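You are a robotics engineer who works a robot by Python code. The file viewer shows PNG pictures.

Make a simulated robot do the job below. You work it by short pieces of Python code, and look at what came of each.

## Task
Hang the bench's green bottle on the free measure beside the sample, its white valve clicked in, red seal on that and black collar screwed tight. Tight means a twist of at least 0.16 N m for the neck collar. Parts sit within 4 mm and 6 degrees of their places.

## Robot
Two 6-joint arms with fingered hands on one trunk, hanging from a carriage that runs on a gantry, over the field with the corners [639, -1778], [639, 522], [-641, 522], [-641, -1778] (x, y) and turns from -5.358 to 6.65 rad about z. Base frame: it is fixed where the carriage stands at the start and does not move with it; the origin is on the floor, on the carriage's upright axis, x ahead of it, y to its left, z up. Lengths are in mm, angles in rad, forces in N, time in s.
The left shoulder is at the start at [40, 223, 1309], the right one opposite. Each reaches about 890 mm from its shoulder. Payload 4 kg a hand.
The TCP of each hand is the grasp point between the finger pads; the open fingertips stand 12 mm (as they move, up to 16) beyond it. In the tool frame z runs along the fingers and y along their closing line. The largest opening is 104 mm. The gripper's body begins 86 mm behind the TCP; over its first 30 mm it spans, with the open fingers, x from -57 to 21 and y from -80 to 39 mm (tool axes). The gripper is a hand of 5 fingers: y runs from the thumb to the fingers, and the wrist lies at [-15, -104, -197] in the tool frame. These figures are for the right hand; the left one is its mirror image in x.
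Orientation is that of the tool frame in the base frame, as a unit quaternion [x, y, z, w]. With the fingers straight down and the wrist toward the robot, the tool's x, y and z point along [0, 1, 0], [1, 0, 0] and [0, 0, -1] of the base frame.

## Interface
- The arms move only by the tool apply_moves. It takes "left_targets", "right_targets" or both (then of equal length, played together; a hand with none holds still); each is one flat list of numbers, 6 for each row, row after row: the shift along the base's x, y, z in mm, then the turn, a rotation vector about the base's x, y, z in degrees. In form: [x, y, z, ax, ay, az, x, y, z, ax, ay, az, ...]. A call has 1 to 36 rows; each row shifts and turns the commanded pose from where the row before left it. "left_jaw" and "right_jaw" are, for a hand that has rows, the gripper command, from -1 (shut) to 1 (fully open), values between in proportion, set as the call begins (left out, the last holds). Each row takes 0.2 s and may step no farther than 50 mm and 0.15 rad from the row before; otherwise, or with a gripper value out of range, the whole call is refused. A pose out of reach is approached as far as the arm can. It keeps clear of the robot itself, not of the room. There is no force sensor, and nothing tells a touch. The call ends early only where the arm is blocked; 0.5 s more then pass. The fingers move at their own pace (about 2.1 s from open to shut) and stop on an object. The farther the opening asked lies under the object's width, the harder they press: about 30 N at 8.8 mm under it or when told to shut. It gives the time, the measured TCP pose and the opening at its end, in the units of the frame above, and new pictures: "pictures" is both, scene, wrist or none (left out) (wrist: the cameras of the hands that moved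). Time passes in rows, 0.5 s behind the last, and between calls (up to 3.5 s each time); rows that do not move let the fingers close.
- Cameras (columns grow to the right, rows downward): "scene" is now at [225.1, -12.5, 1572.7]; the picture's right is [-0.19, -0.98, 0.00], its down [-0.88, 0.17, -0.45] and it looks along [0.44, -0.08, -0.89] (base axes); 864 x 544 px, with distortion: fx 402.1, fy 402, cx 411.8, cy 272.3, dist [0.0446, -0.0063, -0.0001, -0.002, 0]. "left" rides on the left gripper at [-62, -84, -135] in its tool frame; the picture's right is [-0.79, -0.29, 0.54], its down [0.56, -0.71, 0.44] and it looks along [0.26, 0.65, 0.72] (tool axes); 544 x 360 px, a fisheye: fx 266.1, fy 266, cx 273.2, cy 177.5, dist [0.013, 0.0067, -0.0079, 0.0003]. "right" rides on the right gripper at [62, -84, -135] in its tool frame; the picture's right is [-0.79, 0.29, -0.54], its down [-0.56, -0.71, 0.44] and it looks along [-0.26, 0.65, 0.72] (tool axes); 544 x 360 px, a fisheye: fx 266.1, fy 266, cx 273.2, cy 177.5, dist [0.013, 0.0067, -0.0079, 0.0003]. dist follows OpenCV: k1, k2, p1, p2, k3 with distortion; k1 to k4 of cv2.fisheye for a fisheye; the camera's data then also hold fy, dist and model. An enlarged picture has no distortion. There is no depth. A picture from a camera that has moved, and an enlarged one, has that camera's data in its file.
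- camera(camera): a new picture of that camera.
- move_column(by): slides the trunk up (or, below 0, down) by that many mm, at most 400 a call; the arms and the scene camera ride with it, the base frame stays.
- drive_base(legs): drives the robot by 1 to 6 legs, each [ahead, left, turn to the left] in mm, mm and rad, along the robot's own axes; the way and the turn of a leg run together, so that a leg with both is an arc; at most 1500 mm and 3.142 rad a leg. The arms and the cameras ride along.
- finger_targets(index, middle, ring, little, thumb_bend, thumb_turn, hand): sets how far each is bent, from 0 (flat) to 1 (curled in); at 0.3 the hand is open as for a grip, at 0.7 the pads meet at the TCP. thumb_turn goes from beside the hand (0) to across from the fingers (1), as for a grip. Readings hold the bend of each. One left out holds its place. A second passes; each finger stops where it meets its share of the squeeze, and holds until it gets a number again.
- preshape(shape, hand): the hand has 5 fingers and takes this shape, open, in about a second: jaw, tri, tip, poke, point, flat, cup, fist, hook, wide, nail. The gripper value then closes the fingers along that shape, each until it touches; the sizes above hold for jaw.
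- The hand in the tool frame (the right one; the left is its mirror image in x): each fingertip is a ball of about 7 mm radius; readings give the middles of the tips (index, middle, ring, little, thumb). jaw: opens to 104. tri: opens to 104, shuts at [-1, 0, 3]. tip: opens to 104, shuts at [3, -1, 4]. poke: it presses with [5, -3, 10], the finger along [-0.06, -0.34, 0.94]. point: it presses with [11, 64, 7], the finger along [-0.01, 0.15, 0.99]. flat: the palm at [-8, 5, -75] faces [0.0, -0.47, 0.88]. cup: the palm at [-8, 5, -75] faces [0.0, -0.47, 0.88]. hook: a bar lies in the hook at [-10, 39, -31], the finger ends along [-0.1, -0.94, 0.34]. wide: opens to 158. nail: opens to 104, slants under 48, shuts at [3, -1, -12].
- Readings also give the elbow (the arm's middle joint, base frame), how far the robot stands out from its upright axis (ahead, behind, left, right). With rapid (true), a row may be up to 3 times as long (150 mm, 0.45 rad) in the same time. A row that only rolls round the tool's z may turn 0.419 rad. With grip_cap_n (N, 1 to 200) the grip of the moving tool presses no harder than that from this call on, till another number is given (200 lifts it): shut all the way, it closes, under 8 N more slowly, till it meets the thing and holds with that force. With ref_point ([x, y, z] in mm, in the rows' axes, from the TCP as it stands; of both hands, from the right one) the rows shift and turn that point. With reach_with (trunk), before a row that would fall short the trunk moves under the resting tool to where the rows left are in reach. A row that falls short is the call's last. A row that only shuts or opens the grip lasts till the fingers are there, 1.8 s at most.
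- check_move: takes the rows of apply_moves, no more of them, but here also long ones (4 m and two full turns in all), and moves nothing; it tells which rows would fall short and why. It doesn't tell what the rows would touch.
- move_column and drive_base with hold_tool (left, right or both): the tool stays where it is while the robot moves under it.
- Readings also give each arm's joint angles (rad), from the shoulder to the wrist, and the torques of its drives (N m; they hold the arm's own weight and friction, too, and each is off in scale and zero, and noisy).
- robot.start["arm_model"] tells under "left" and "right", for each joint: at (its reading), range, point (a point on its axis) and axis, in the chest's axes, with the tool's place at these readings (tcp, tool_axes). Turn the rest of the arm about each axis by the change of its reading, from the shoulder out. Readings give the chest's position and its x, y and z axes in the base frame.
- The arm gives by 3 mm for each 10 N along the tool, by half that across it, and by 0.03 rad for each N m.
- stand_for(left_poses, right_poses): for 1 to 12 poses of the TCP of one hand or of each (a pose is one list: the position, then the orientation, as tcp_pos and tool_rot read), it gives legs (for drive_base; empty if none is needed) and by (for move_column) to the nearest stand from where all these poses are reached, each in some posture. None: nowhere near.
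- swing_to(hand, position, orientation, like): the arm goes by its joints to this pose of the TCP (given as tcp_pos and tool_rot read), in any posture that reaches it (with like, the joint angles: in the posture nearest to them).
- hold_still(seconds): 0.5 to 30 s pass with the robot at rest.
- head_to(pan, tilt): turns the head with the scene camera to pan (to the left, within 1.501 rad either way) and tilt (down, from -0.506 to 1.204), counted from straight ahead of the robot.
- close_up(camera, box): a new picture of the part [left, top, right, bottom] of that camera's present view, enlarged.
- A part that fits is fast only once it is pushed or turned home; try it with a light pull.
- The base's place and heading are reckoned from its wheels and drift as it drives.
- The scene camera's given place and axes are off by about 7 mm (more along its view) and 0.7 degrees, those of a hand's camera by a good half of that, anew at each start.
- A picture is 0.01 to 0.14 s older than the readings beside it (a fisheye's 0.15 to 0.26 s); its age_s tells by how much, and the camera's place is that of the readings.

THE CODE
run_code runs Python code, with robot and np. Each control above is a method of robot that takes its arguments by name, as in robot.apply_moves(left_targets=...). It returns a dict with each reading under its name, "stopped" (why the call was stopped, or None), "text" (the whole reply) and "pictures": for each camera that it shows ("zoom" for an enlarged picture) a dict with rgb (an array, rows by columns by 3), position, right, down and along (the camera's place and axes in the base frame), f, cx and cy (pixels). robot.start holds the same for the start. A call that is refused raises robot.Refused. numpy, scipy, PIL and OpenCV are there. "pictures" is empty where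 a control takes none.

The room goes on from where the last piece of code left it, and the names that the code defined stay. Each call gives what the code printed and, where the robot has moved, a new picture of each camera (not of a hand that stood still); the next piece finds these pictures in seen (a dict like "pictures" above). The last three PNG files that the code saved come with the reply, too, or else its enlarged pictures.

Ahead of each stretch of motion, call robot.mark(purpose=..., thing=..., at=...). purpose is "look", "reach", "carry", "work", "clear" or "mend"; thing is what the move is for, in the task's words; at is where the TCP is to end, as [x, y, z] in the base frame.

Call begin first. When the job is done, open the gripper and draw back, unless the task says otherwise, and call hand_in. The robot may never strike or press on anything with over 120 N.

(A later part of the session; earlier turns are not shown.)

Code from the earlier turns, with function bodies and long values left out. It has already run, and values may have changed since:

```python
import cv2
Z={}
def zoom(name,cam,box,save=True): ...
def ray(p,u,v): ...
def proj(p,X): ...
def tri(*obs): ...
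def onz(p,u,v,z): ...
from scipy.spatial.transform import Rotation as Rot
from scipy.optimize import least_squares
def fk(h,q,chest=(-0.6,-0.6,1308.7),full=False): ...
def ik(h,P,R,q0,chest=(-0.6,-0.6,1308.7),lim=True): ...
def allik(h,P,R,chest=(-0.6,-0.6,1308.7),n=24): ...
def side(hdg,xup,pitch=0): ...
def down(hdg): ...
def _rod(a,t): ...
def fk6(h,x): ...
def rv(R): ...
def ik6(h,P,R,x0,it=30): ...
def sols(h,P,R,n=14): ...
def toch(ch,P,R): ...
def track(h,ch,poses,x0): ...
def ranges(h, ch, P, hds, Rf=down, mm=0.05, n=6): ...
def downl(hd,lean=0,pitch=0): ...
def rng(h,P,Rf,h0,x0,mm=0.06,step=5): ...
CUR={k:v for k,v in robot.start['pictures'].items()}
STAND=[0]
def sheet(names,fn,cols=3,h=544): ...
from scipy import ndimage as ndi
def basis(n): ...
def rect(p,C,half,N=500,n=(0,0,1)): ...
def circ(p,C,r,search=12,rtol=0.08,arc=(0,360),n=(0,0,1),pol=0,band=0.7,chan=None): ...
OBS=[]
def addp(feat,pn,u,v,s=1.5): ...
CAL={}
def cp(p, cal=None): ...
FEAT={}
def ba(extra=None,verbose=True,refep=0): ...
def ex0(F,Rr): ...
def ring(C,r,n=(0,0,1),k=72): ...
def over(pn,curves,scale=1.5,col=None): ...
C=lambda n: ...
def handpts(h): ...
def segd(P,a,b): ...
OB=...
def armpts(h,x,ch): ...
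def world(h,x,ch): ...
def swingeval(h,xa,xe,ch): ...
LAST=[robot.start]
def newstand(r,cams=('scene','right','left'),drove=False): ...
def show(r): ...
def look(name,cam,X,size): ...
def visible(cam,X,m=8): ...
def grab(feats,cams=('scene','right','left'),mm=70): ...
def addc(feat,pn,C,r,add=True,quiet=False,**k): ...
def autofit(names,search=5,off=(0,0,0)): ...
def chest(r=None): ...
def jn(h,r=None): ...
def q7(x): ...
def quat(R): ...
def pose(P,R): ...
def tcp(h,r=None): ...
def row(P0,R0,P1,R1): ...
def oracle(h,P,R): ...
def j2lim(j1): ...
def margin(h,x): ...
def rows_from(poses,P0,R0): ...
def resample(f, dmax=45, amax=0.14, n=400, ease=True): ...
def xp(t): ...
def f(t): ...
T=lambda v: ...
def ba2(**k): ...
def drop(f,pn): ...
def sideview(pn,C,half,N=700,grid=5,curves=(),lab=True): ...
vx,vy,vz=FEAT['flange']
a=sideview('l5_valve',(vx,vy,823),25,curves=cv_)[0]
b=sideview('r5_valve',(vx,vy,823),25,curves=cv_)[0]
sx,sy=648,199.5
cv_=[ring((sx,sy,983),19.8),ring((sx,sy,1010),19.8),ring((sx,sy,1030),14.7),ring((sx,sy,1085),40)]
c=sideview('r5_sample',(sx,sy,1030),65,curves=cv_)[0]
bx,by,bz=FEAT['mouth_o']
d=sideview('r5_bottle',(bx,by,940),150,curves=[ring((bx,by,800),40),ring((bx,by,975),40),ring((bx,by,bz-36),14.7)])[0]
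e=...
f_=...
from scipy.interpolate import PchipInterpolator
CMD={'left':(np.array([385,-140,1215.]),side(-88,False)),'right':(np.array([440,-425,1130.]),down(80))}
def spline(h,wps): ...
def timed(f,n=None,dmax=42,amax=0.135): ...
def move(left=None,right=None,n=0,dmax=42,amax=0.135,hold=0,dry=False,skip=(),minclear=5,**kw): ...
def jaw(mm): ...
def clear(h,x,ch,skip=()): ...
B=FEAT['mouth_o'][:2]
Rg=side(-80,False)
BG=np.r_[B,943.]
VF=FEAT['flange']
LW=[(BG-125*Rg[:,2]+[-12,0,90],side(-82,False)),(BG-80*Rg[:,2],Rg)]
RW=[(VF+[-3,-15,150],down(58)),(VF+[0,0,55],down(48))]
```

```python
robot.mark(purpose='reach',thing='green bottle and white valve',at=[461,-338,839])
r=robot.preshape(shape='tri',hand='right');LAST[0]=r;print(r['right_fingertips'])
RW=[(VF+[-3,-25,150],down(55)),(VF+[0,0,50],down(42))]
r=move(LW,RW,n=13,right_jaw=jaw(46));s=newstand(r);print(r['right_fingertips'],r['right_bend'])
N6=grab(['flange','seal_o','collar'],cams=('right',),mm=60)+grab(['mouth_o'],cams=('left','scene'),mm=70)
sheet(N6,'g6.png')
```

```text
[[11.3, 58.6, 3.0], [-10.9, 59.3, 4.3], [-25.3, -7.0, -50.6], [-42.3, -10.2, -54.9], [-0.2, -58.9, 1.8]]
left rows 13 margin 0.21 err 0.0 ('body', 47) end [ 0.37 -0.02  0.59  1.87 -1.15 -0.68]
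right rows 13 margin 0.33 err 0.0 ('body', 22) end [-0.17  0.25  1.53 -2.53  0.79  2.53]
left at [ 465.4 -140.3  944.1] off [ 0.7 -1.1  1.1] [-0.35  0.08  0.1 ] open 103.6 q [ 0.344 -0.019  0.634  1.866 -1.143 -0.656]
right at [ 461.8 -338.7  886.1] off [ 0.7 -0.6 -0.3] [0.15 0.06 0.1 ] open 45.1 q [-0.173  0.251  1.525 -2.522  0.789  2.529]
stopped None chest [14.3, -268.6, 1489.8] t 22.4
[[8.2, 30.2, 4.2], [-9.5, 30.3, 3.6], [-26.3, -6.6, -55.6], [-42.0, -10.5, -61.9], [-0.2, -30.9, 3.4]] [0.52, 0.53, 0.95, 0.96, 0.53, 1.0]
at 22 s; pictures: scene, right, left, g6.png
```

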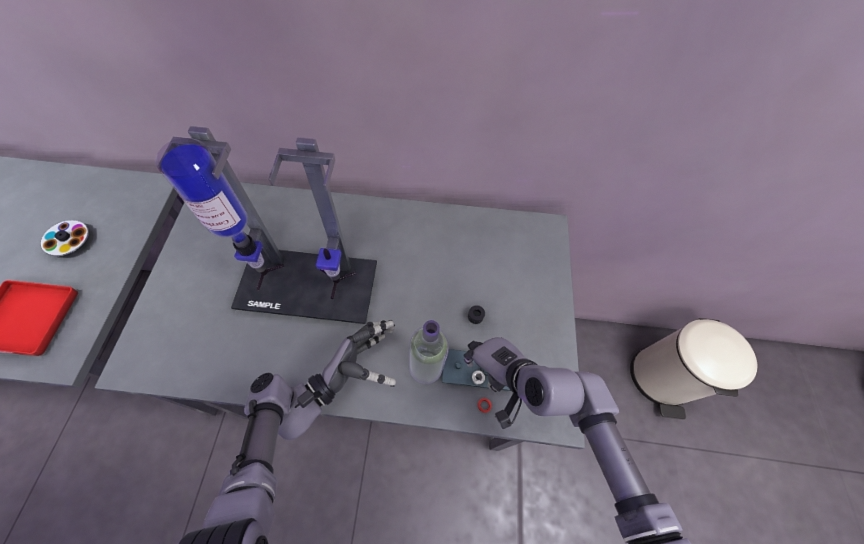

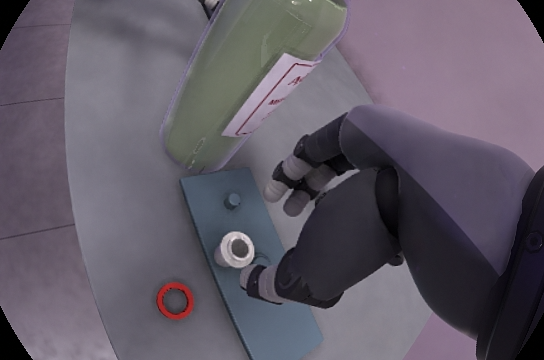

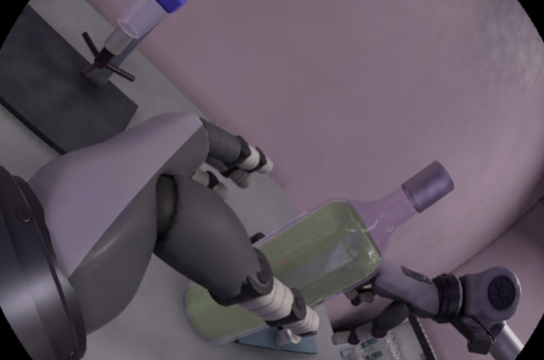

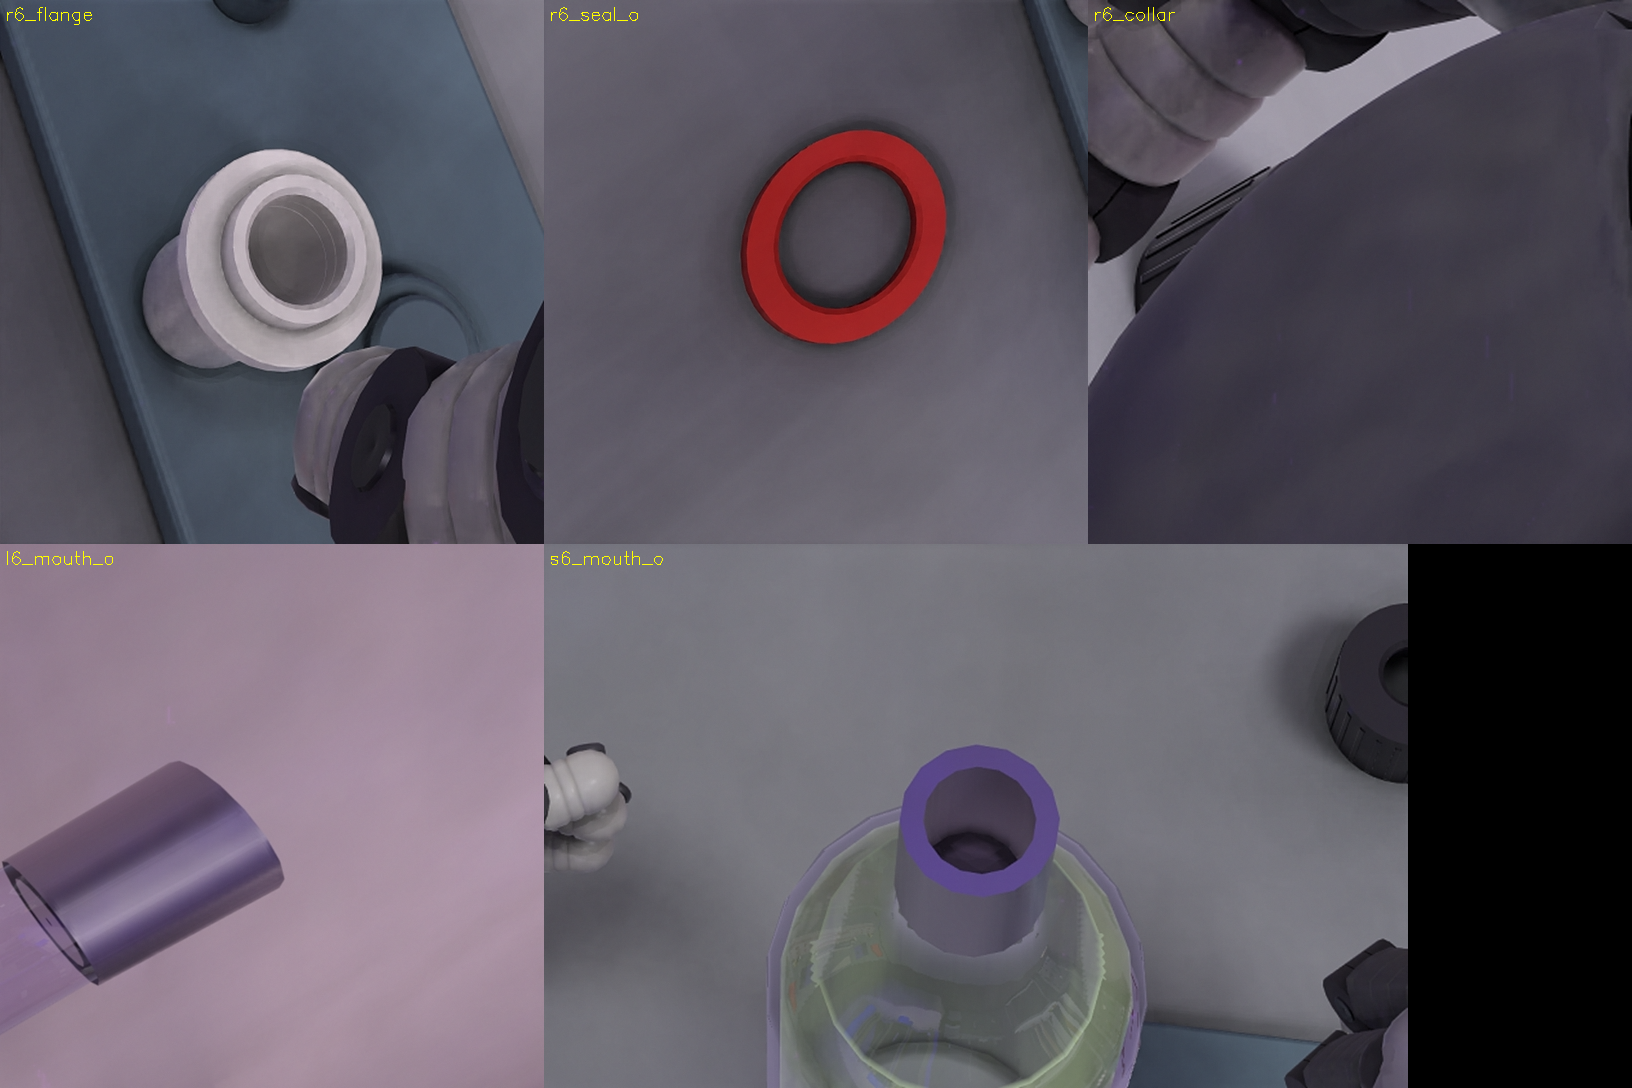

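```python
def frame(ax):
    ax=ax/np.linalg.norm(ax);return ax
def contour(p,C,ax,parts):
    # parts: ('side',z0,z1,r[,which]) or ('arc',z,r,a0,a1) with angles from the direction toward the camera; gives points and tangents
    d=np.array(p['position'])-C;u=d-ax*(d@ax);D=np.linalg.norm(u);u/=D;w=np.cross(ax,u);X=[];T=[]
    for s in parts:
        if s[0]=='side':
            zz=np.linspace(s[1],s[2],max(4,int(abs(s[2]-s[1])/(0.7 if abs(s[2]-s[1])<45 else 3))));ca=s[3]/D;sa=np.sqrt(1-ca*ca)
            for sg in (s[4] if len(s)>4 else (1,-1)):
                X.append(C+zz[:,None]*ax+s[3]*(ca*u+sg*sa*w));T.append(np.tile(ax,(len(zz),1)))
        else:
            a=np.radians(np.arange(s[3],s[4]+.1,4));X.append(C+s[1]*ax+s[2]*(np.cos(a)[:,None]*u+np.sin(a)[:,None]*w));T.append(-np.sin(a)[:,None]*u+np.cos(a)[:,None]*w)
    return np.vstack(X),np.vstack(T)
def fitobj(views,C0,ax0=(0,0,1),sC=(5,5,5),st=0.03,bands=(3,1.5,0.7,0.5),fn=None,half=30,verbose=True):
    ax0=np.array(ax0,float);ax0/=np.linalg.norm(ax0);e1,e2,_=basis(ax0);C0=np.array(C0,float);x=np.zeros(5)
    get=lambda x:(C0+x[:3],frame(ax0+x[3]*e1+x[4]*e2))
    PV=[(cp(Z[pn]),parts) for pn,parts in views];G=[]
    for p,_ in PV:
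        f=np.sqrt(p['rgb'].astype(np.float32)+4)*16
        G.append([(ndi.gaussian_filter(f[...,i],1.0,order=(0,1)),ndi.gaussian_filter(f[...,i],1.0,order=(1,0))) for i in range(3)])
    for band in bands:
        E=[]
        for (p,parts),g in zip(PV,G):
            X,T=contour(p,*get(x),parts);a=proj(p,X);t=proj(p,X+0.05*T)-a;t/=np.linalg.norm(t,axis=1)[:,None];n=np.c_[-t[:,1],t[:,0]]
            dv=X-p['position'];dn=dv/np.linalg.norm(dv,axis=1)[:,None];nn=np.cross(T,dn);nn/=np.linalg.norm(nn,axis=1)[:,None]
            sc=np.abs(((proj(p,X+0.1*nn)-a)*n).sum(1))/0.1
            o=np.linspace(-1,1,61);S=a[:,None]+(o[None]*band*sc[:,None])[...,None]*n[:,None]
            m=np.sqrt(sum((ndi.map_coordinates(gx,[S[...,1],S[...,0]],order=1)*n[:,:1]+ndi.map_coordinates(gy,[S[...,1],S[...,0]],order=1)*n[:,1:])**2 for gx,gy in g))
            j=(m*np.exp(-0.5*(o/1.2)**2)).argmax(1);ii=np.arange(len(j))
            for _ in range(4):
                j=np.clip(j,1,59);j=j+(m[ii,j+1]>m[ii,j])*1-(m[ii,j-1]>m[ii,j])*1
            ok=(j>1)&(j<59)&(m[ii,j]>1.0);E.append((S[ii,j],n,sc,ok))
        def res(x):
            o=[x[:3]/np.array(sC)*0.6,x[3:]/st*0.6]
            for (p,parts),(e,n,sc,ok) in zip(PV,E):
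                X,_=contour(p,*get(x),parts);o.append((((proj(p,X)-e)*n).sum(1)/sc)[ok]/0.25)
            return np.concatenate(o)
        s=least_squares(res,x,loss='cauchy',f_scale=max(0.5,band),x_scale=[1,1,1,.05,.05]);x=s.x
    C,ax=get(x);rr=s.fun[5:]*0.25
    if verbose: print('C',C.round(2),'axis',ax.round(4),'tilt %.2f'%np.degrees(np.arccos(np.clip(ax@ax0,-1,1))),'med res %.2f'%np.median(np.abs(rr)),'n',len(rr))
    ims=[]
    for (pn,parts),(p,_) in zip(views,PV):
        X,_=contour(p,C,ax,parts);ims.append(sideview(pn,X.mean(0),half,N=600,curves=[X])[0])
    if fn: sheet(ims,fn,h=600)
    return C,ax,ims
NECK_BELOW=[('side',-34,-2,14.72),('arc',0,14.72,-75,75)]
C,ax,im1=fitobj([('l6_mouth_o',NECK_BELOW)],FEAT['mouth_o'],st=0.003)
print(C-FEAT['mouth_o'])
p=cp(Z['l6_mouth_o']);OBS.append(('mouth_o','l6_mouth_o',proj(p,C)[0],14.72/np.linalg.norm(C-p['position']),1.0))
V=autofit(['r6_flange','r6_seal_o','s6_mouth_o'],search=4);ba2();sheet(im1+V,'f6.png',cols=5,h=380)
```

```text
C [ 478.82 -217.41 1073.04] axis [-0.002 -0.004  1.   ] tilt 0.27 med res 0.02 n 128
[ 0.276  0.583 -1.957]
flange r6_flange [ 460.82 -337.62  836.43] r 14.45 rms 0.15 n 113
stub r6_flange [ 460.87 -337.6   840.43] r 9.73 rms 0.05 n 117
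seal_o r6_seal_o [ 408.13 -358.26  804.45] r 14.71 rms 0.03 n 120
mouth_o s6_mouth_o [ 478.58 -218.06 1075.  ] r 14.71 rms 0.12 n 118
cost 34.2 n 226
scene [-2.272 -1.361  0.556  0.015  0.006  0.003]
right [-2.49   0.547  4.163  0.004  0.002 -0.004]
left [ 2.03  -1.101 -2.926 -0.     0.001  0.001]
('ep', 0) [ 0.051  0.68  -0.001]
('ep', 1) [-0.172 -0.647  0.   ]
collar [ 621.74 -329.72  825.29] +- [0.8 0.6 0.9] 19.81
flange [ 461.73 -338.12  834.81] +- [0.8 0.6 0.8] 14.58
forkback [ 690.81  -23.94 1244.87] +- [1.3 0.8 1. ] 
forktip [ 636.9   -22.74 1244.42] +- [1.1 0.7 0.9] 
matFL [ 448.56 -258.57  804.57] +- [1.1 0.9 2.1] 
matFR [ 448.29 -456.79  804.69] +- [1.  1.1 2. ] 
mouth_o [ 479.14 -217.83 1074.03] +- [0.8 0.5 0.7] 14.74
plateBR [747.97 -57.54 807.11] +- [2.2 1.  3.1] 
plateFL [570.86 282.3  807.16] +- [1.8 2.7 3.1] 
plateFR [568.12 -57.78 806.89] +- [1.9 1.4 3. ] 
seal_o [ 408.53 -359.01  802.78] +- [0.8 0.6 0.9] 14.83
spike [ 648.95   22.22 1012.39] +- [0.9 0.7 0.8] 
stub [ 461.77 -338.09  838.87] +- [0.8 0.6 0.8] 9.82
    forkback r0_fork [-1.42  0.74]
    plateFR s_meas [ 0.15 -1.4 ]
    plateFR l_neck [-1.43 -1.25]
    plateBR l_meas [0.71 0.29]
    matFR l_neck [-1.38  0.69]
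at 22 s; pictures: f6.png
```

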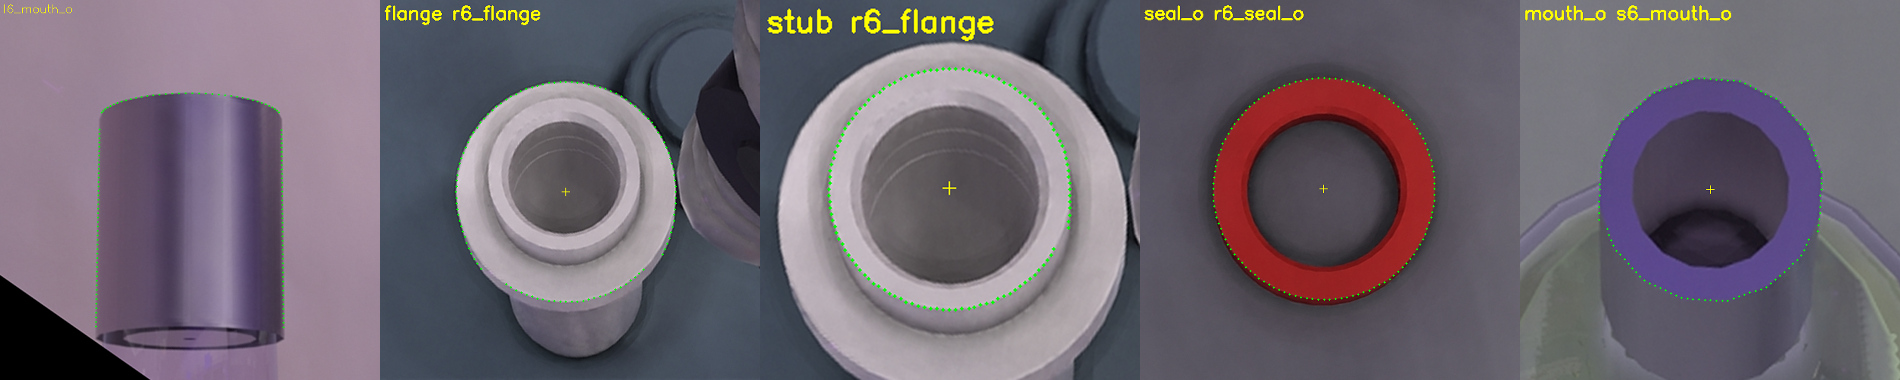

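```python
M0=FEAT['mouth_o'].copy();BG=np.r_[M0[:2],941.5];PG=BG+6*Rg[:,2]
robot.mark(purpose='reach',thing='green bottle',at=PG.round().tolist())
r=move([(PG,Rg)],n=6,skip=('body',))
if r and r['stopped'] is None:
    r=robot.apply_moves(left_targets=[0]*6,left_jaw=-1);LAST[0]=r;show(r);print(r['left_fingertips'],r['left_bend'],r['left_joint torques'])
    s=newstand(r);N7=grab(['mouth_o'],cams=('left','scene'),mm=70)
    look('s7_hand','scene',BG,150);look('r7_bottle','right',BG-[0,0,20],200);sheet(N7+['s7_hand','r7_bottle'],'g7.png',cols=2)
```

```text
left rows 6 margin 0.15 err 0.5 ('neck', 43) end [ 0.45 -0.14  0.38  1.9  -1.08 -0.86]
left at [ 479.7 -226.   942.5] off [-0.5 -2.3  1. ] [-0.25  0.21  0.1 ] open 103.6 q [ 0.466 -0.143  0.342  1.911 -1.084 -0.874]
stopped None chest [14.3, -268.7, 1490.1] t 24.0
stopped None; clock 26.1; left_tcp_pos [480.4, -225.2, 942.7]; left_tool_rot [0.456, 0.541, -0.454, 0.542]; left_opening 68.8; left_joint angles [0.461, -0.143, 0.0, 0.356, 1.906, -1.084, -0.876]; right_tcp_pos [462.2, -339.0, 886.9]; right_tool_rot [0.406, 0.914, 0.001, -0.001]; right_opening 45.1; right_joint angles [-0.171, 0.251, 0.0, 1.524, -2.522, 0.787, 2.525]; chest position [14.5, -268.6, 1490.1]; robot x, y, heading [15.1, -267.9, 0.313]; 
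[[-9.1, 42.1, 3.9], [9.4, 42.6, 4.1], [30.1, 43.5, 0.6], [53.2, 46.3, -14.2], [0.0, -42.5, 3.0]] [0.42, 0.42, 0.42, 0.39, 0.46, 0.99] [11.38, -4.05, -0.96, 3.33, 0.6, -0.59, 0.3]
at 26 s; pictures: scene, left, g7.png
```

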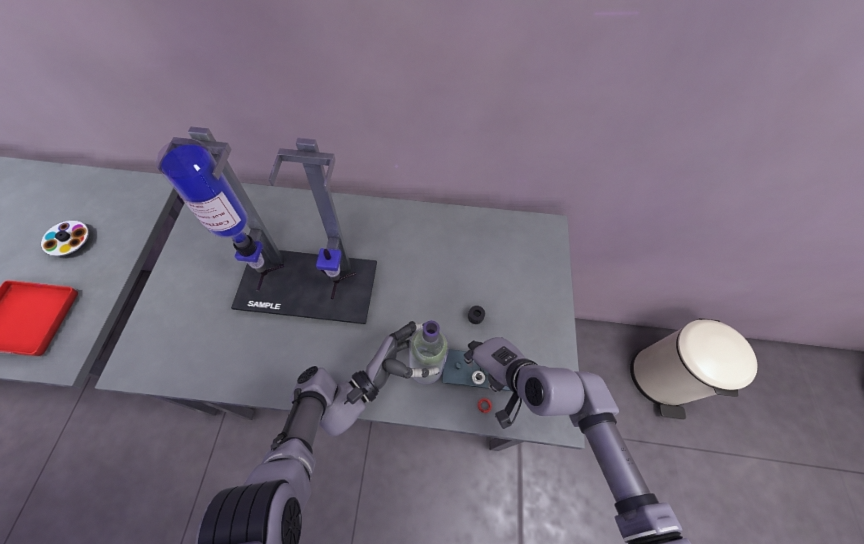

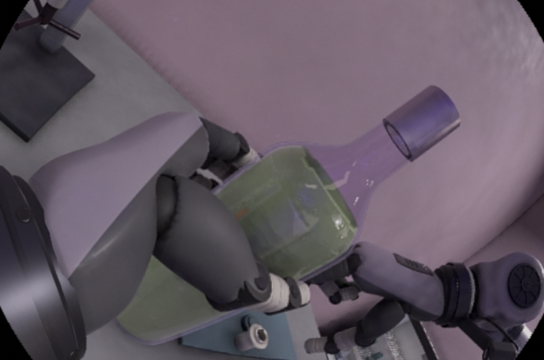

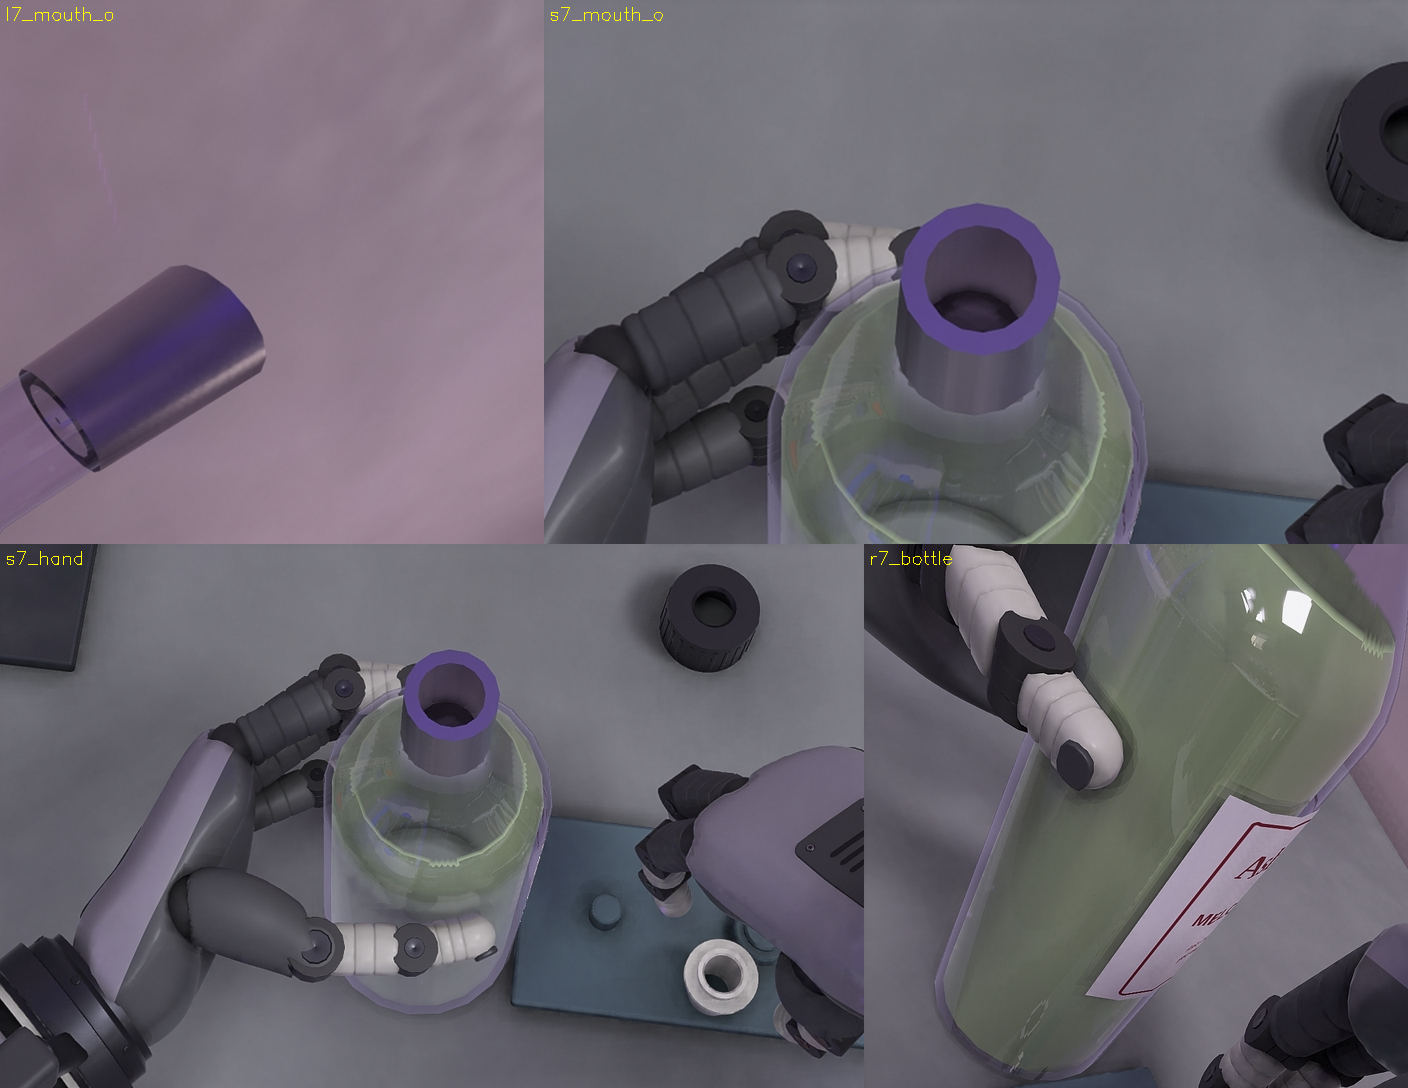

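```python
MOUTH_TOP=[('arc',0,14.72,0,356),('arc',0,10.33,0,356)]
M1,AX1,im=fitobj([('l7_mouth_o',[('side',-32,-2,14.72),('arc',0,14.72,-75,75)]),('s7_mouth_o',MOUTH_TOP)],M0,st=0.02)
print(M1-M0)
o=circ(cp(Z['s7_mouth_o']),M0,14.72,search=3,rtol=0.02);print('scene only',o['C']-M0)
VF=FEAT['flange'].copy();Rv=down(42);PV=VF+[0,0,-0.5]-Rv@np.array([-0.8,0.8,3.7]);print(PV)
off=tcp('right')[0]-CMD['right'][0];print(off)
robot.mark(purpose='reach',thing='white valve',at=PV.round().tolist())
r=move(right=[(PV-0.6*off,Rv)],n=5,skip=('bench',));s=newstand(r)
look('r8_flange','right',VF-[0,0,5],130);look('l8_flange','left',VF-[0,0,5],70);look('s8_flange','scene',VF,90)
Pt,Rt=tcp('right');tips=np.array(r['right_fingertips'])[[0,1,4]]@Rt.T+Pt;print(tips-VF)
cv_=[ring(VF,14.58)]+[t[None] for t in tips]
sheet([sideview(n,VF,42,curves=cv_)[0] for n in ('r8_flange','l8_flange','s8_flange')],'g8.png',h=640)
```

```text
C [ 478.65 -218.08 1075.2 ] axis [0.007 0.004 1.   ] tilt 0.49 med res 0.08 n 302
[-0.493 -0.244  1.172]
scene only [-0.052 -0.216  0.   ]
[ 460.604 -338.057  838.014]
[ 1.108 -0.862  0.474]
right rows 5 margin 0.34 err 0.0 ('body', 21) end [-0.13  0.2   1.31 -2.45  0.65  2.37]
right at [ 460.9 -338.8  835.7] off [ 1.  -1.3 -2. ] [0.15 0.06 0.1 ] open 45.1 q [-0.134  0.204  1.304 -2.436  0.642  2.353]
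stopped None chest [14.6, -268.7, 1490.1] t 27.6
[[ 16.073  25.658  -3.262]
 [ 28.014  12.59   -2.708]
 [-23.63  -21.539  -2.546]]
at 28 s; pictures: scene, right, g8.png
```

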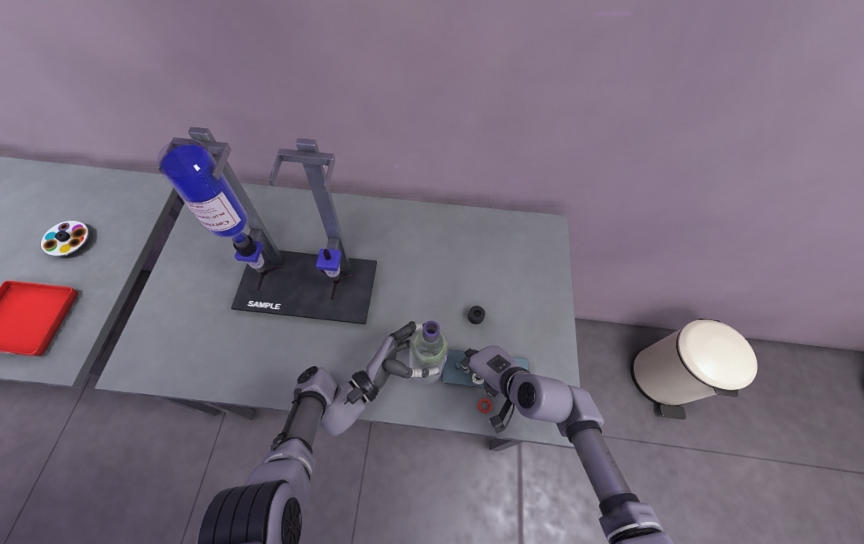

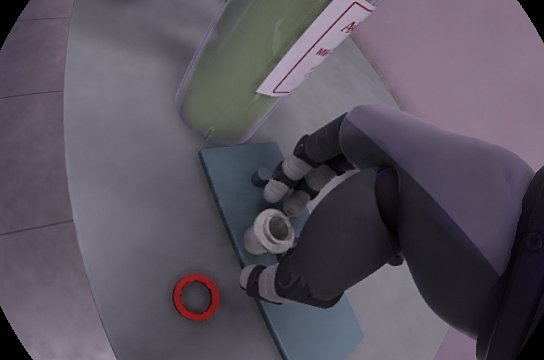

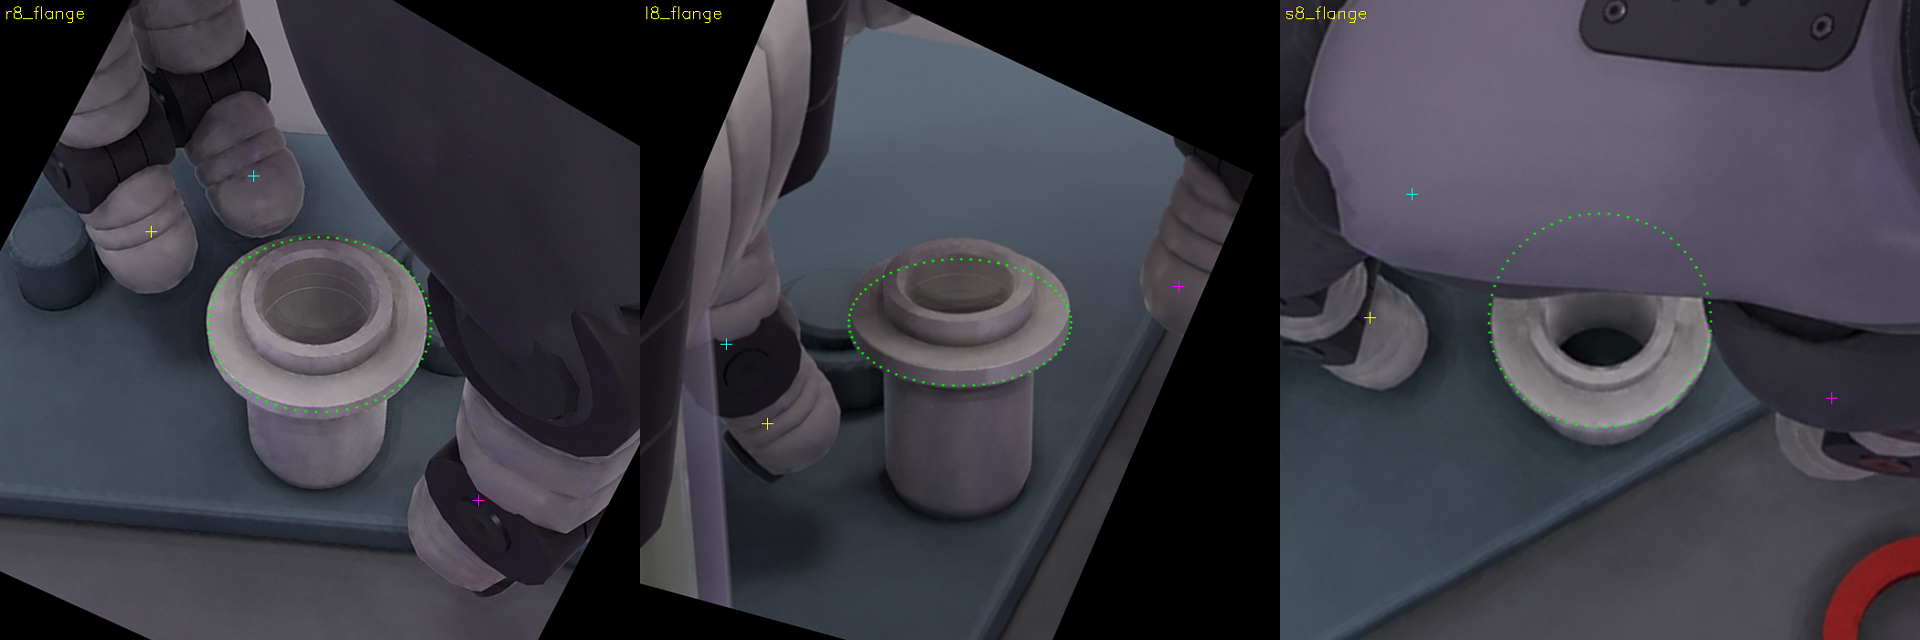

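```python
VALVE_TOP=[('arc',4,9.82,0,356),('arc',0,14.58,-150,-60),('arc',0,14.58,60,180)]
Cs={}
for n,parts in (('r8_flange',[('arc',4,9.82,0,356),('arc',-3,14.58,-70,40),('side',-26,-14,10)]),('l8_flange',[('arc',4,9.82,0,356),('arc',-3,14.58,-70,70),('side',-24,-10,10)])):
    Cs[n]=fitobj([(n,parts)],VF+([0,0,1.5] if n[0]=='l' else 0),sC=(1.5,1.5,1.5),st=0.002,bands=(1.2,0.7,0.5))
    print(n,Cs[n][0]-VF)
obs=[]
for n,uv in (('r8_flange',(151,246)),('l8_flange',(150,428)),('s8_flange',(102,345))):
    vp=sideview(n,VF,42)[1]
    if n in Cs: vp['position']=vp['position']-(Cs[n][0]-VF)
    obs.append((vp,uv[0]*700/640,uv[1]*700/640))
X,e=tri(*obs);print('index ball rel. flange top',X-VF,e,'tool',Rt.T@(X-Pt))
sheet([Cs[n][2][0] for n in Cs],'f8.png',h=500)
```

```text
C [ 462.65 -337.6   834.57] axis [ 0.004 -0.001  1.   ] tilt 0.25 med res 0.04 n 142
r8_flange [ 0.913  0.514 -0.249]
C [ 462.16 -338.71  836.87] axis [ 0.    -0.002  1.   ] tilt 0.09 med res 0.05 n 162
l8_flange [ 0.422 -0.592  2.061]
index ball rel. flange top [12.967 25.616 -5.214] [1.1, 0.5, 0.6] tool [10.247 27.865  6.155]
at 28 s; pictures: f8.png
```

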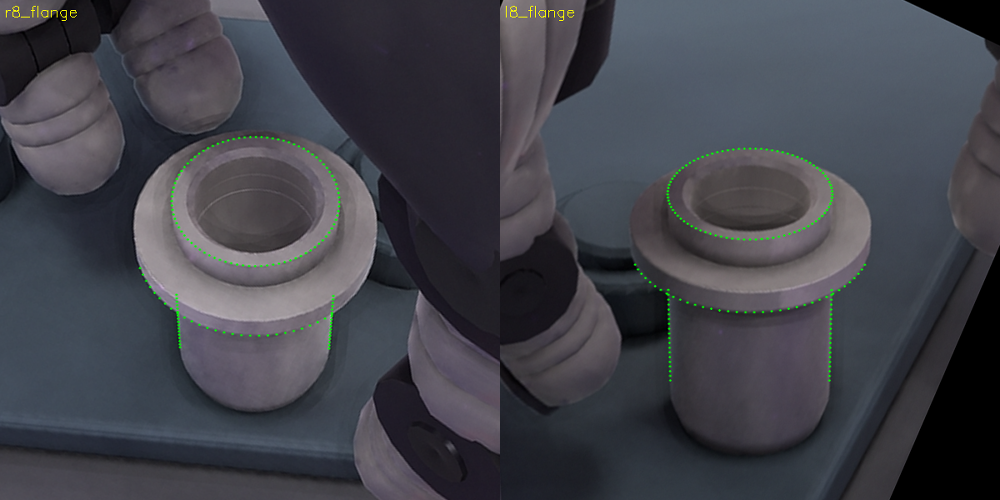

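```python
def nudge(h,d,dr=(0,0,0),n=1,hold=0,**kw):
    d=np.array(d,float);dr=np.array(dr,float)
    r=robot.apply_moves(**{h+'_targets':[float(a) for a in np.r_[d,dr]/n]*n+[0.0]*6*hold},**kw);LAST[0]=r
    P,R=CMD[h];CMD[h]=(P+d,Rot.from_rotvec(np.radians(dr)).as_matrix()@R);Pm,Rm=tcp(h,r)
    print(h,'at',Pm,'off',(Pm-CMD[h][0]).round(1),np.degrees(rv(Rm@CMD[h][1].T)).round(2),'open',r[h+'_opening'],'stopped',r['stopped'],'tq',r[h+'_joint torques'],'t',r['clock'])
    return r
r=nudge('right',(0.7,0.8,2.2),right_jaw=jaw(38))
dz=838.7-tcp('right')[0][2];print(dz)
if abs(dz)<1.3:
    r=nudge('right',(0,0,0),right_jaw=-1,grip_cap_n=18);print(r['right_fingertips'])
s=newstand(r)
look('r9_flange','right',VF-[0,0,5],130);look('l9_flange','left',VF-[0,0,5],70)
sheet([sideview(n,VF,42,curves=[ring(VF,14.58)])[0] for n in ('r9_flange','l9_flange')],'g9.png',h=640)
```

```text
right at [ 460.1 -338.   838. ] off [-0.5 -1.3 -1.9] [0.15 0.06 0.1 ] open 37.2 stopped None tq [5.85, 3.14, 0.03, 4.88, 0.71, -0.27, -0.06] t 28.3
0.7000000000000455
right at [ 459.7 -338.3  838.1] off [-0.9 -1.6 -1.8] [0.15 0.06 0.1 ] open 22.5 stopped None tq [5.59, 3.21, -0.04, 5.15, 0.69, -0.3, -0.05] t 29.8
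[[6.6, 16.0, 2.7], [-10.1, 17.9, 4.8], [-26.2, -6.6, -59.5], [-41.6, -10.4, -65.9], [0.9, -17.5, 2.3]]
at 30 s; pictures: scene, right, g9.png
```

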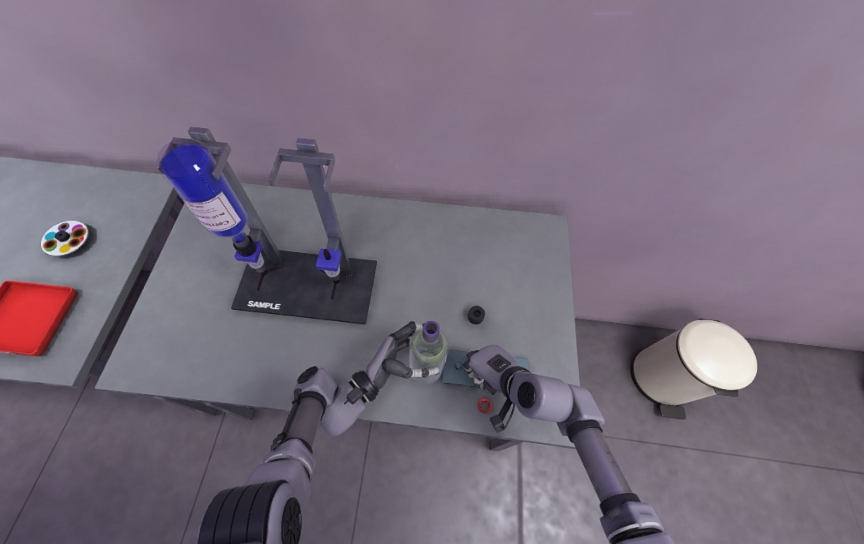

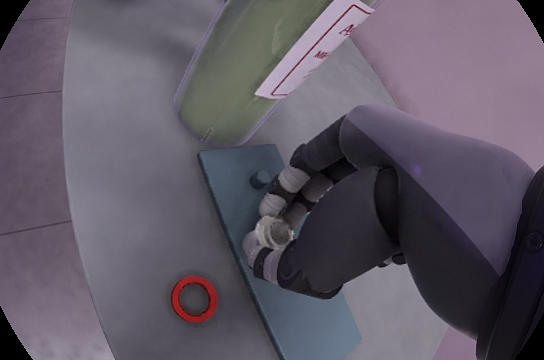

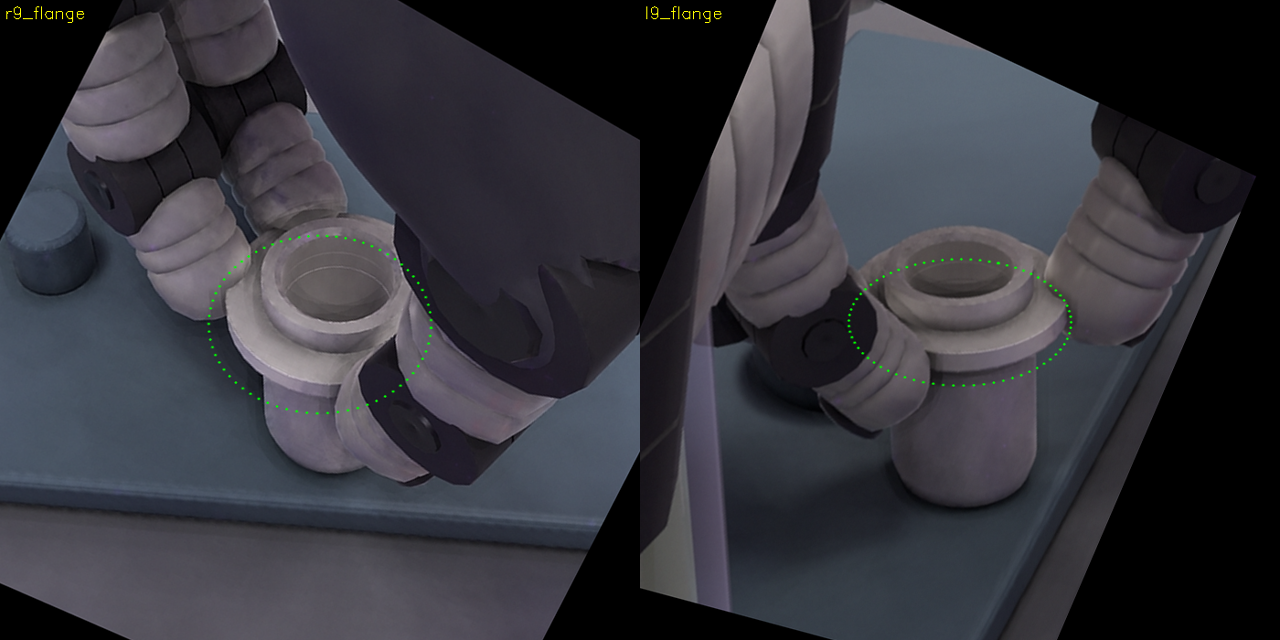

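```python
RV_parts=[('arc',4,9.82,-170,20),('arc',4,7.5,120,240),('arc',-3,14.58,-70,-5),('side',-24,-16,10,(-1,))]
LV_parts=[('arc',4,9.82,0,356),('arc',-3,14.58,-10,70),('side',-22,-10,10,(1,)),('side',-23,-19,10,(-1,))]
Cl,al,i1=fitobj([('l9_flange',LV_parts)],VF+[0.5,-2,2.5],sC=(2,2,2),st=0.05,bands=(2,1.2,0.7,0.5))
Cr,ar,i2=fitobj([('r9_flange',RV_parts)],VF+[2.5,-0.5,1],sC=(2,2,2),st=0.05,bands=(2,1.2,0.7,0.5))
Cb,ab,i3=fitobj([('r9_flange',RV_parts),('l9_flange',LV_parts)],(Cl+Cr)/2,sC=(2,2,2),st=0.05,bands=(2,1.2,0.7,0.5))
sheet(i1+i2+i3,'f9.png',cols=4,h=480)
Pt,Rt=tcp('right');print(Rt.T@(Cr-Pt),Rt.T@(Cb-Pt),Rt.T@ab)
```

```text
C [ 462.31 -339.43  838.86] axis [ 0.05  -0.072  0.996] tilt 5.03 med res 0.09 n 113
C [ 465.15 -339.95  835.48] axis [-0.217 -0.057  0.975] tilt 12.95 med res 0.14 n 93
C [ 463.35 -340.36  837.77] axis [ 0.08  -0.009  0.997] tilt 4.61 med res 0.12 n 193
[-4.882  2.939  2.608] [-3.973  1.324  0.32 ] [-0.057  0.054 -0.997]
at 30 s; pictures: f9.png
```

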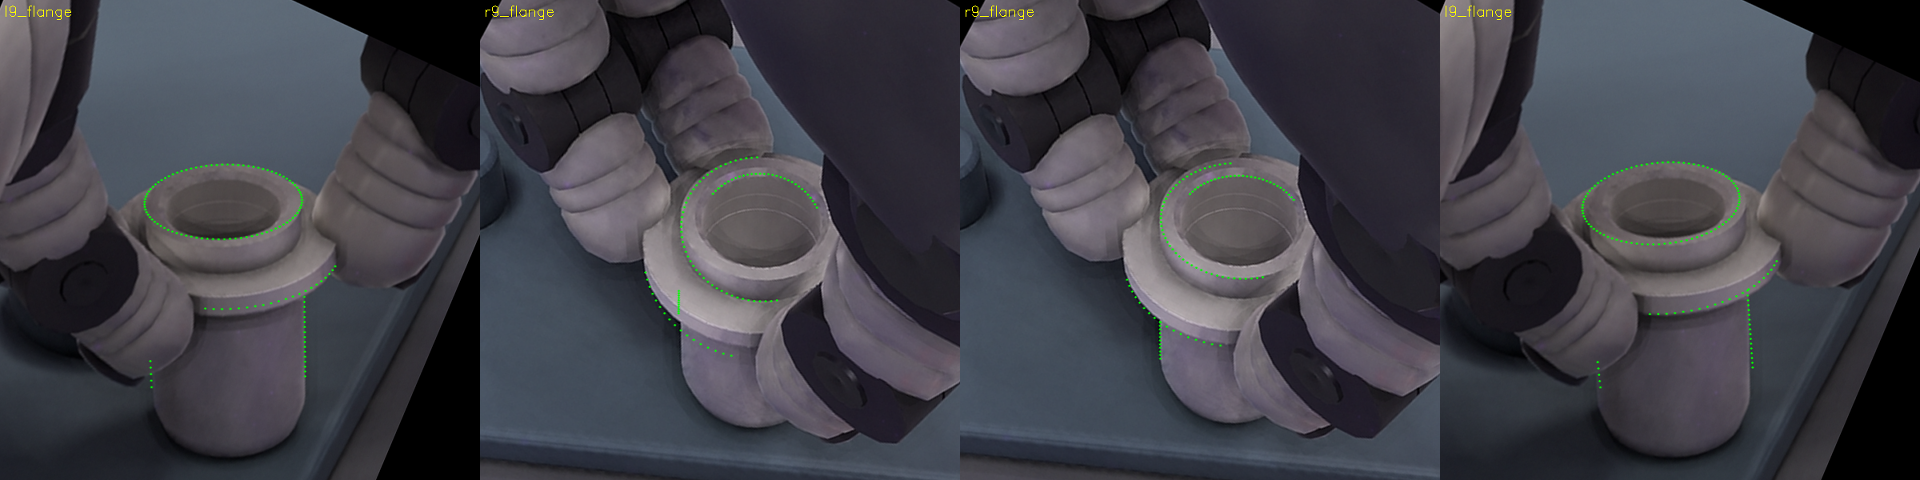

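```python
def align(a,b):
    v=np.cross(a,b);s=np.linalg.norm(v);return np.eye(3) if s<1e-9 else _rod(v/s,np.arctan2(s,a@b))
a_t=Rt.T@frame(np.array([0.05,-0.055,1]));c_t=np.array([-3.5,1.2,1.5])
R1=down(64);R1=align(R1@a_t,np.array([0,0,1.]))@R1
M=np.array([479.0,-218.0,1074.3]);P1=M+[0,0,30+15]-R1@c_t
P0=CMD['right'][0];robot.mark(purpose='carry',thing='white valve',at=(M+[0,0,5]).round().tolist())
W=[(P0+[0,-1,40],down(42)),(P0+[0,2,190],down(50)),(np.array([465,-305,1118.]),down(58)),(P1+[-3,-28,8],R1),(P1,R1)]
r=move(right=W,n=15,skip=('bench',));s=newstand(r)
def trio(tag,X,mm=80,cams=('left','right','scene')):
    ns=[]
    for c in cams:
        d=np.linalg.norm(np.array(X)-CUR[c]['position']);n='%s%d_%s'%(c[0],STAND[0],tag)
        look(n,c,X,max(CUR[c]['f']*mm/d*(1.6 if c=='scene' else 1.0),40 if c!='scene' else 90));ns.append(n)
    return ns
ns=trio('m',M+[0,0,15],95);sheet([sideview(n,M+[0,0,15],48,curves=[ring(M,14.72)])[0] for n in ns],'g10.png',h=640)
```

```text
right rows 15 margin 0.14 err 0.0 ('body', 19) end [ 0.15  0.02  2.   -2.72  1.62  2.45]
right at [ 474.8 -217.  1120.7] off [-0.4  0.5  0.2] [ 0.05 -0.01 -0.01] open 21.2 q [ 0.148  0.016  2.002 -2.721  1.621  2.454]
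stopped None chest [14.5, -268.7, 1490.1] t 33.3
at 33 s; pictures: scene, right, g10.png
```

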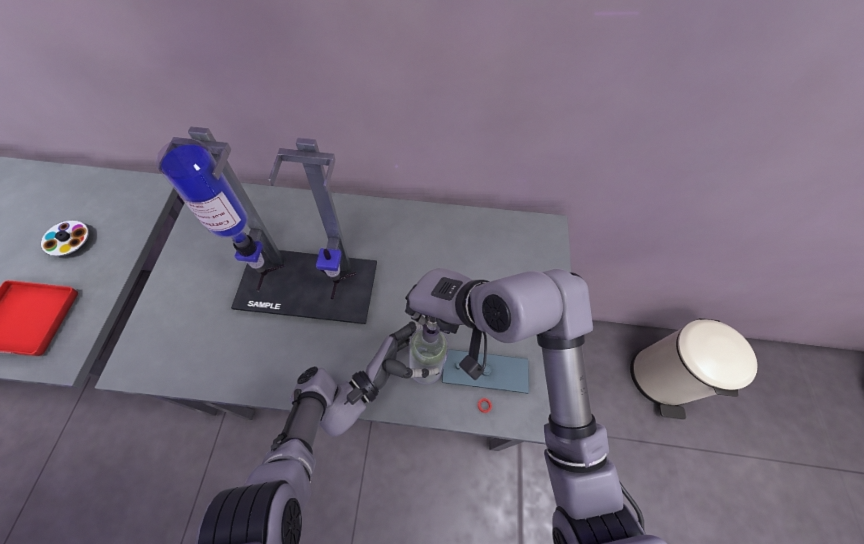

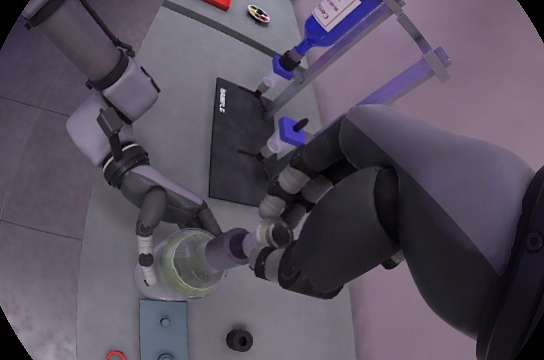

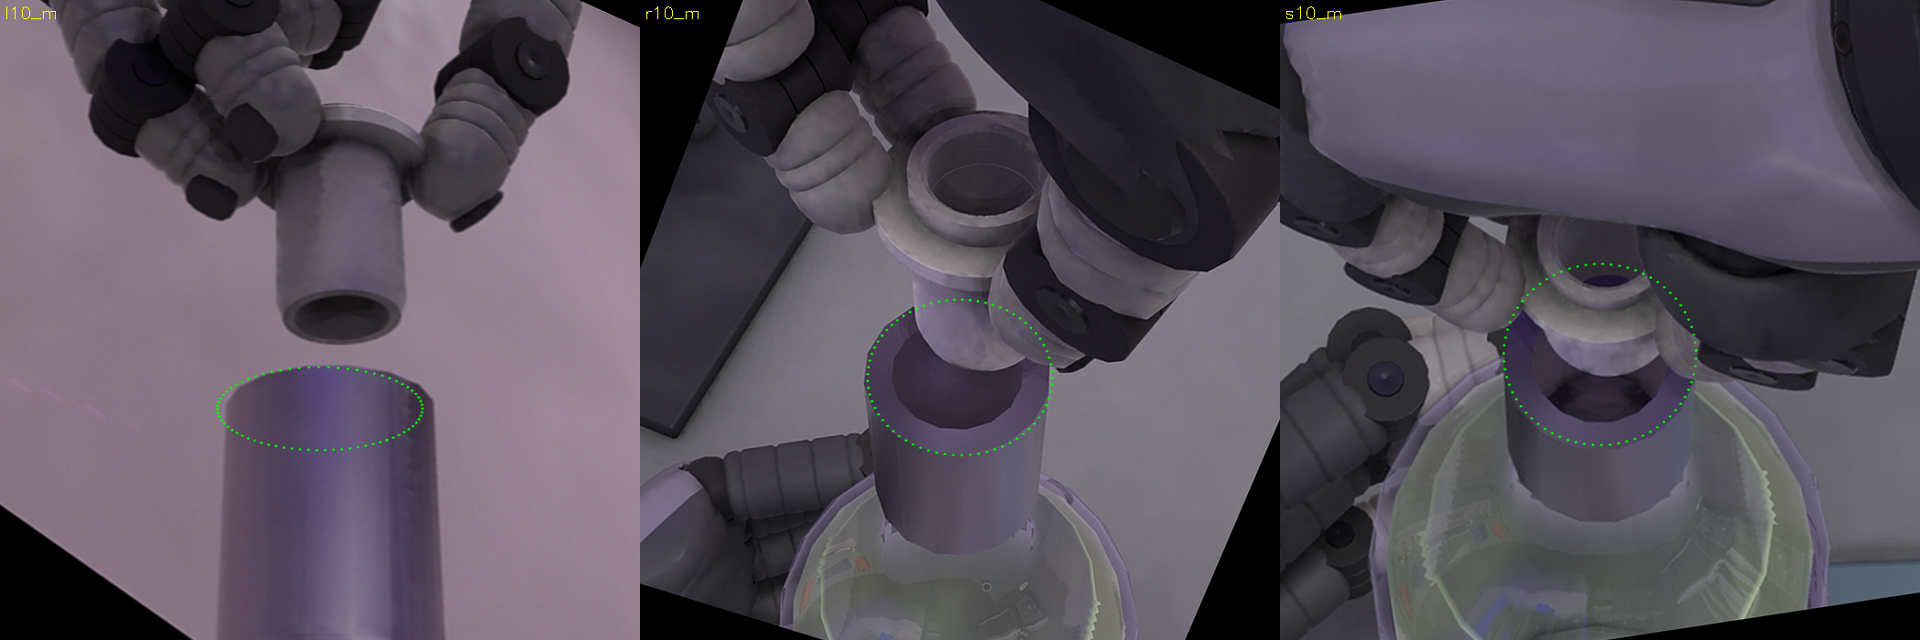

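```python
def register(pn,parts,X,ax=(0,0,1),bands=(2.5,1.2,0.6,0.4)):
    p=Z[pn];k=(p['cam'],p['stand']);CAL[k]=np.zeros(6)
    C,a,im=fitobj([(pn,parts)],X,ax,sC=(0.6,0.6,0.6),st=0.002,bands=bands,verbose=False)
    q=cp(p);Rc=np.stack([q['right'],q['down'],q['along']],1);d=np.array(X)-C
    CAL[k]=np.r_[Rc.T@d,0,0,0];print('reg',pn,d.round(2));return im[0]
NL=[('side',-32,-2,14.72),('arc',0,14.72,-75,75)]
ims=[register('l10_m',NL,M),register('r10_m',[('side',-30,-8,14.72),('arc',0,10.33,-80,60),('arc',0,14.72,-130,60)],M),register('s10_m',[('arc',0,14.72,-110,70),('arc',0,10.33,-100,80),('side',-28,-4,14.72)],M)]
Pt,Rt=tcp('right');C0=Pt+Rt@c_t;print(C0-M)
VL=[('side',-25,-10,10),('arc',-30,7.0,0,356)]
VR=[('arc',4,9.82,-170,10),('arc',-3,14.58,-70,-5),('side',-24,-16,10,(-1,))]
Cl,al,i1=fitobj([('l10_m',VL)],C0+[-1,-1,0],sC=(2,2,2),st=0.05,bands=(2,1.2,0.7,0.5))
Cr,ar,i2=fitobj([('r10_m',VR)],Cl,al,sC=(2,2,2),st=0.05,bands=(1.5,1.0,0.7,0.5))
sheet(ims+i1+i2,'f10.png',cols=3,h=600)
```

```text
reg l10_m [1.9  0.07 0.39]
reg r10_m [ 0.68 -0.19 -1.26]
reg s10_m [ 0.94 -0.07 -0.53]
[-0.439  0.503 45.156]
C [ 481.54 -222.76 1120.25] axis [ 0.068 -0.049  0.997] tilt 4.81 med res 0.08 n 127
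C [ 485.86 -218.83 1112.54] axis [0.077 0.034 0.996] tilt 4.75 med res 0.07 n 64
at 33 s; pictures: f10.png
```

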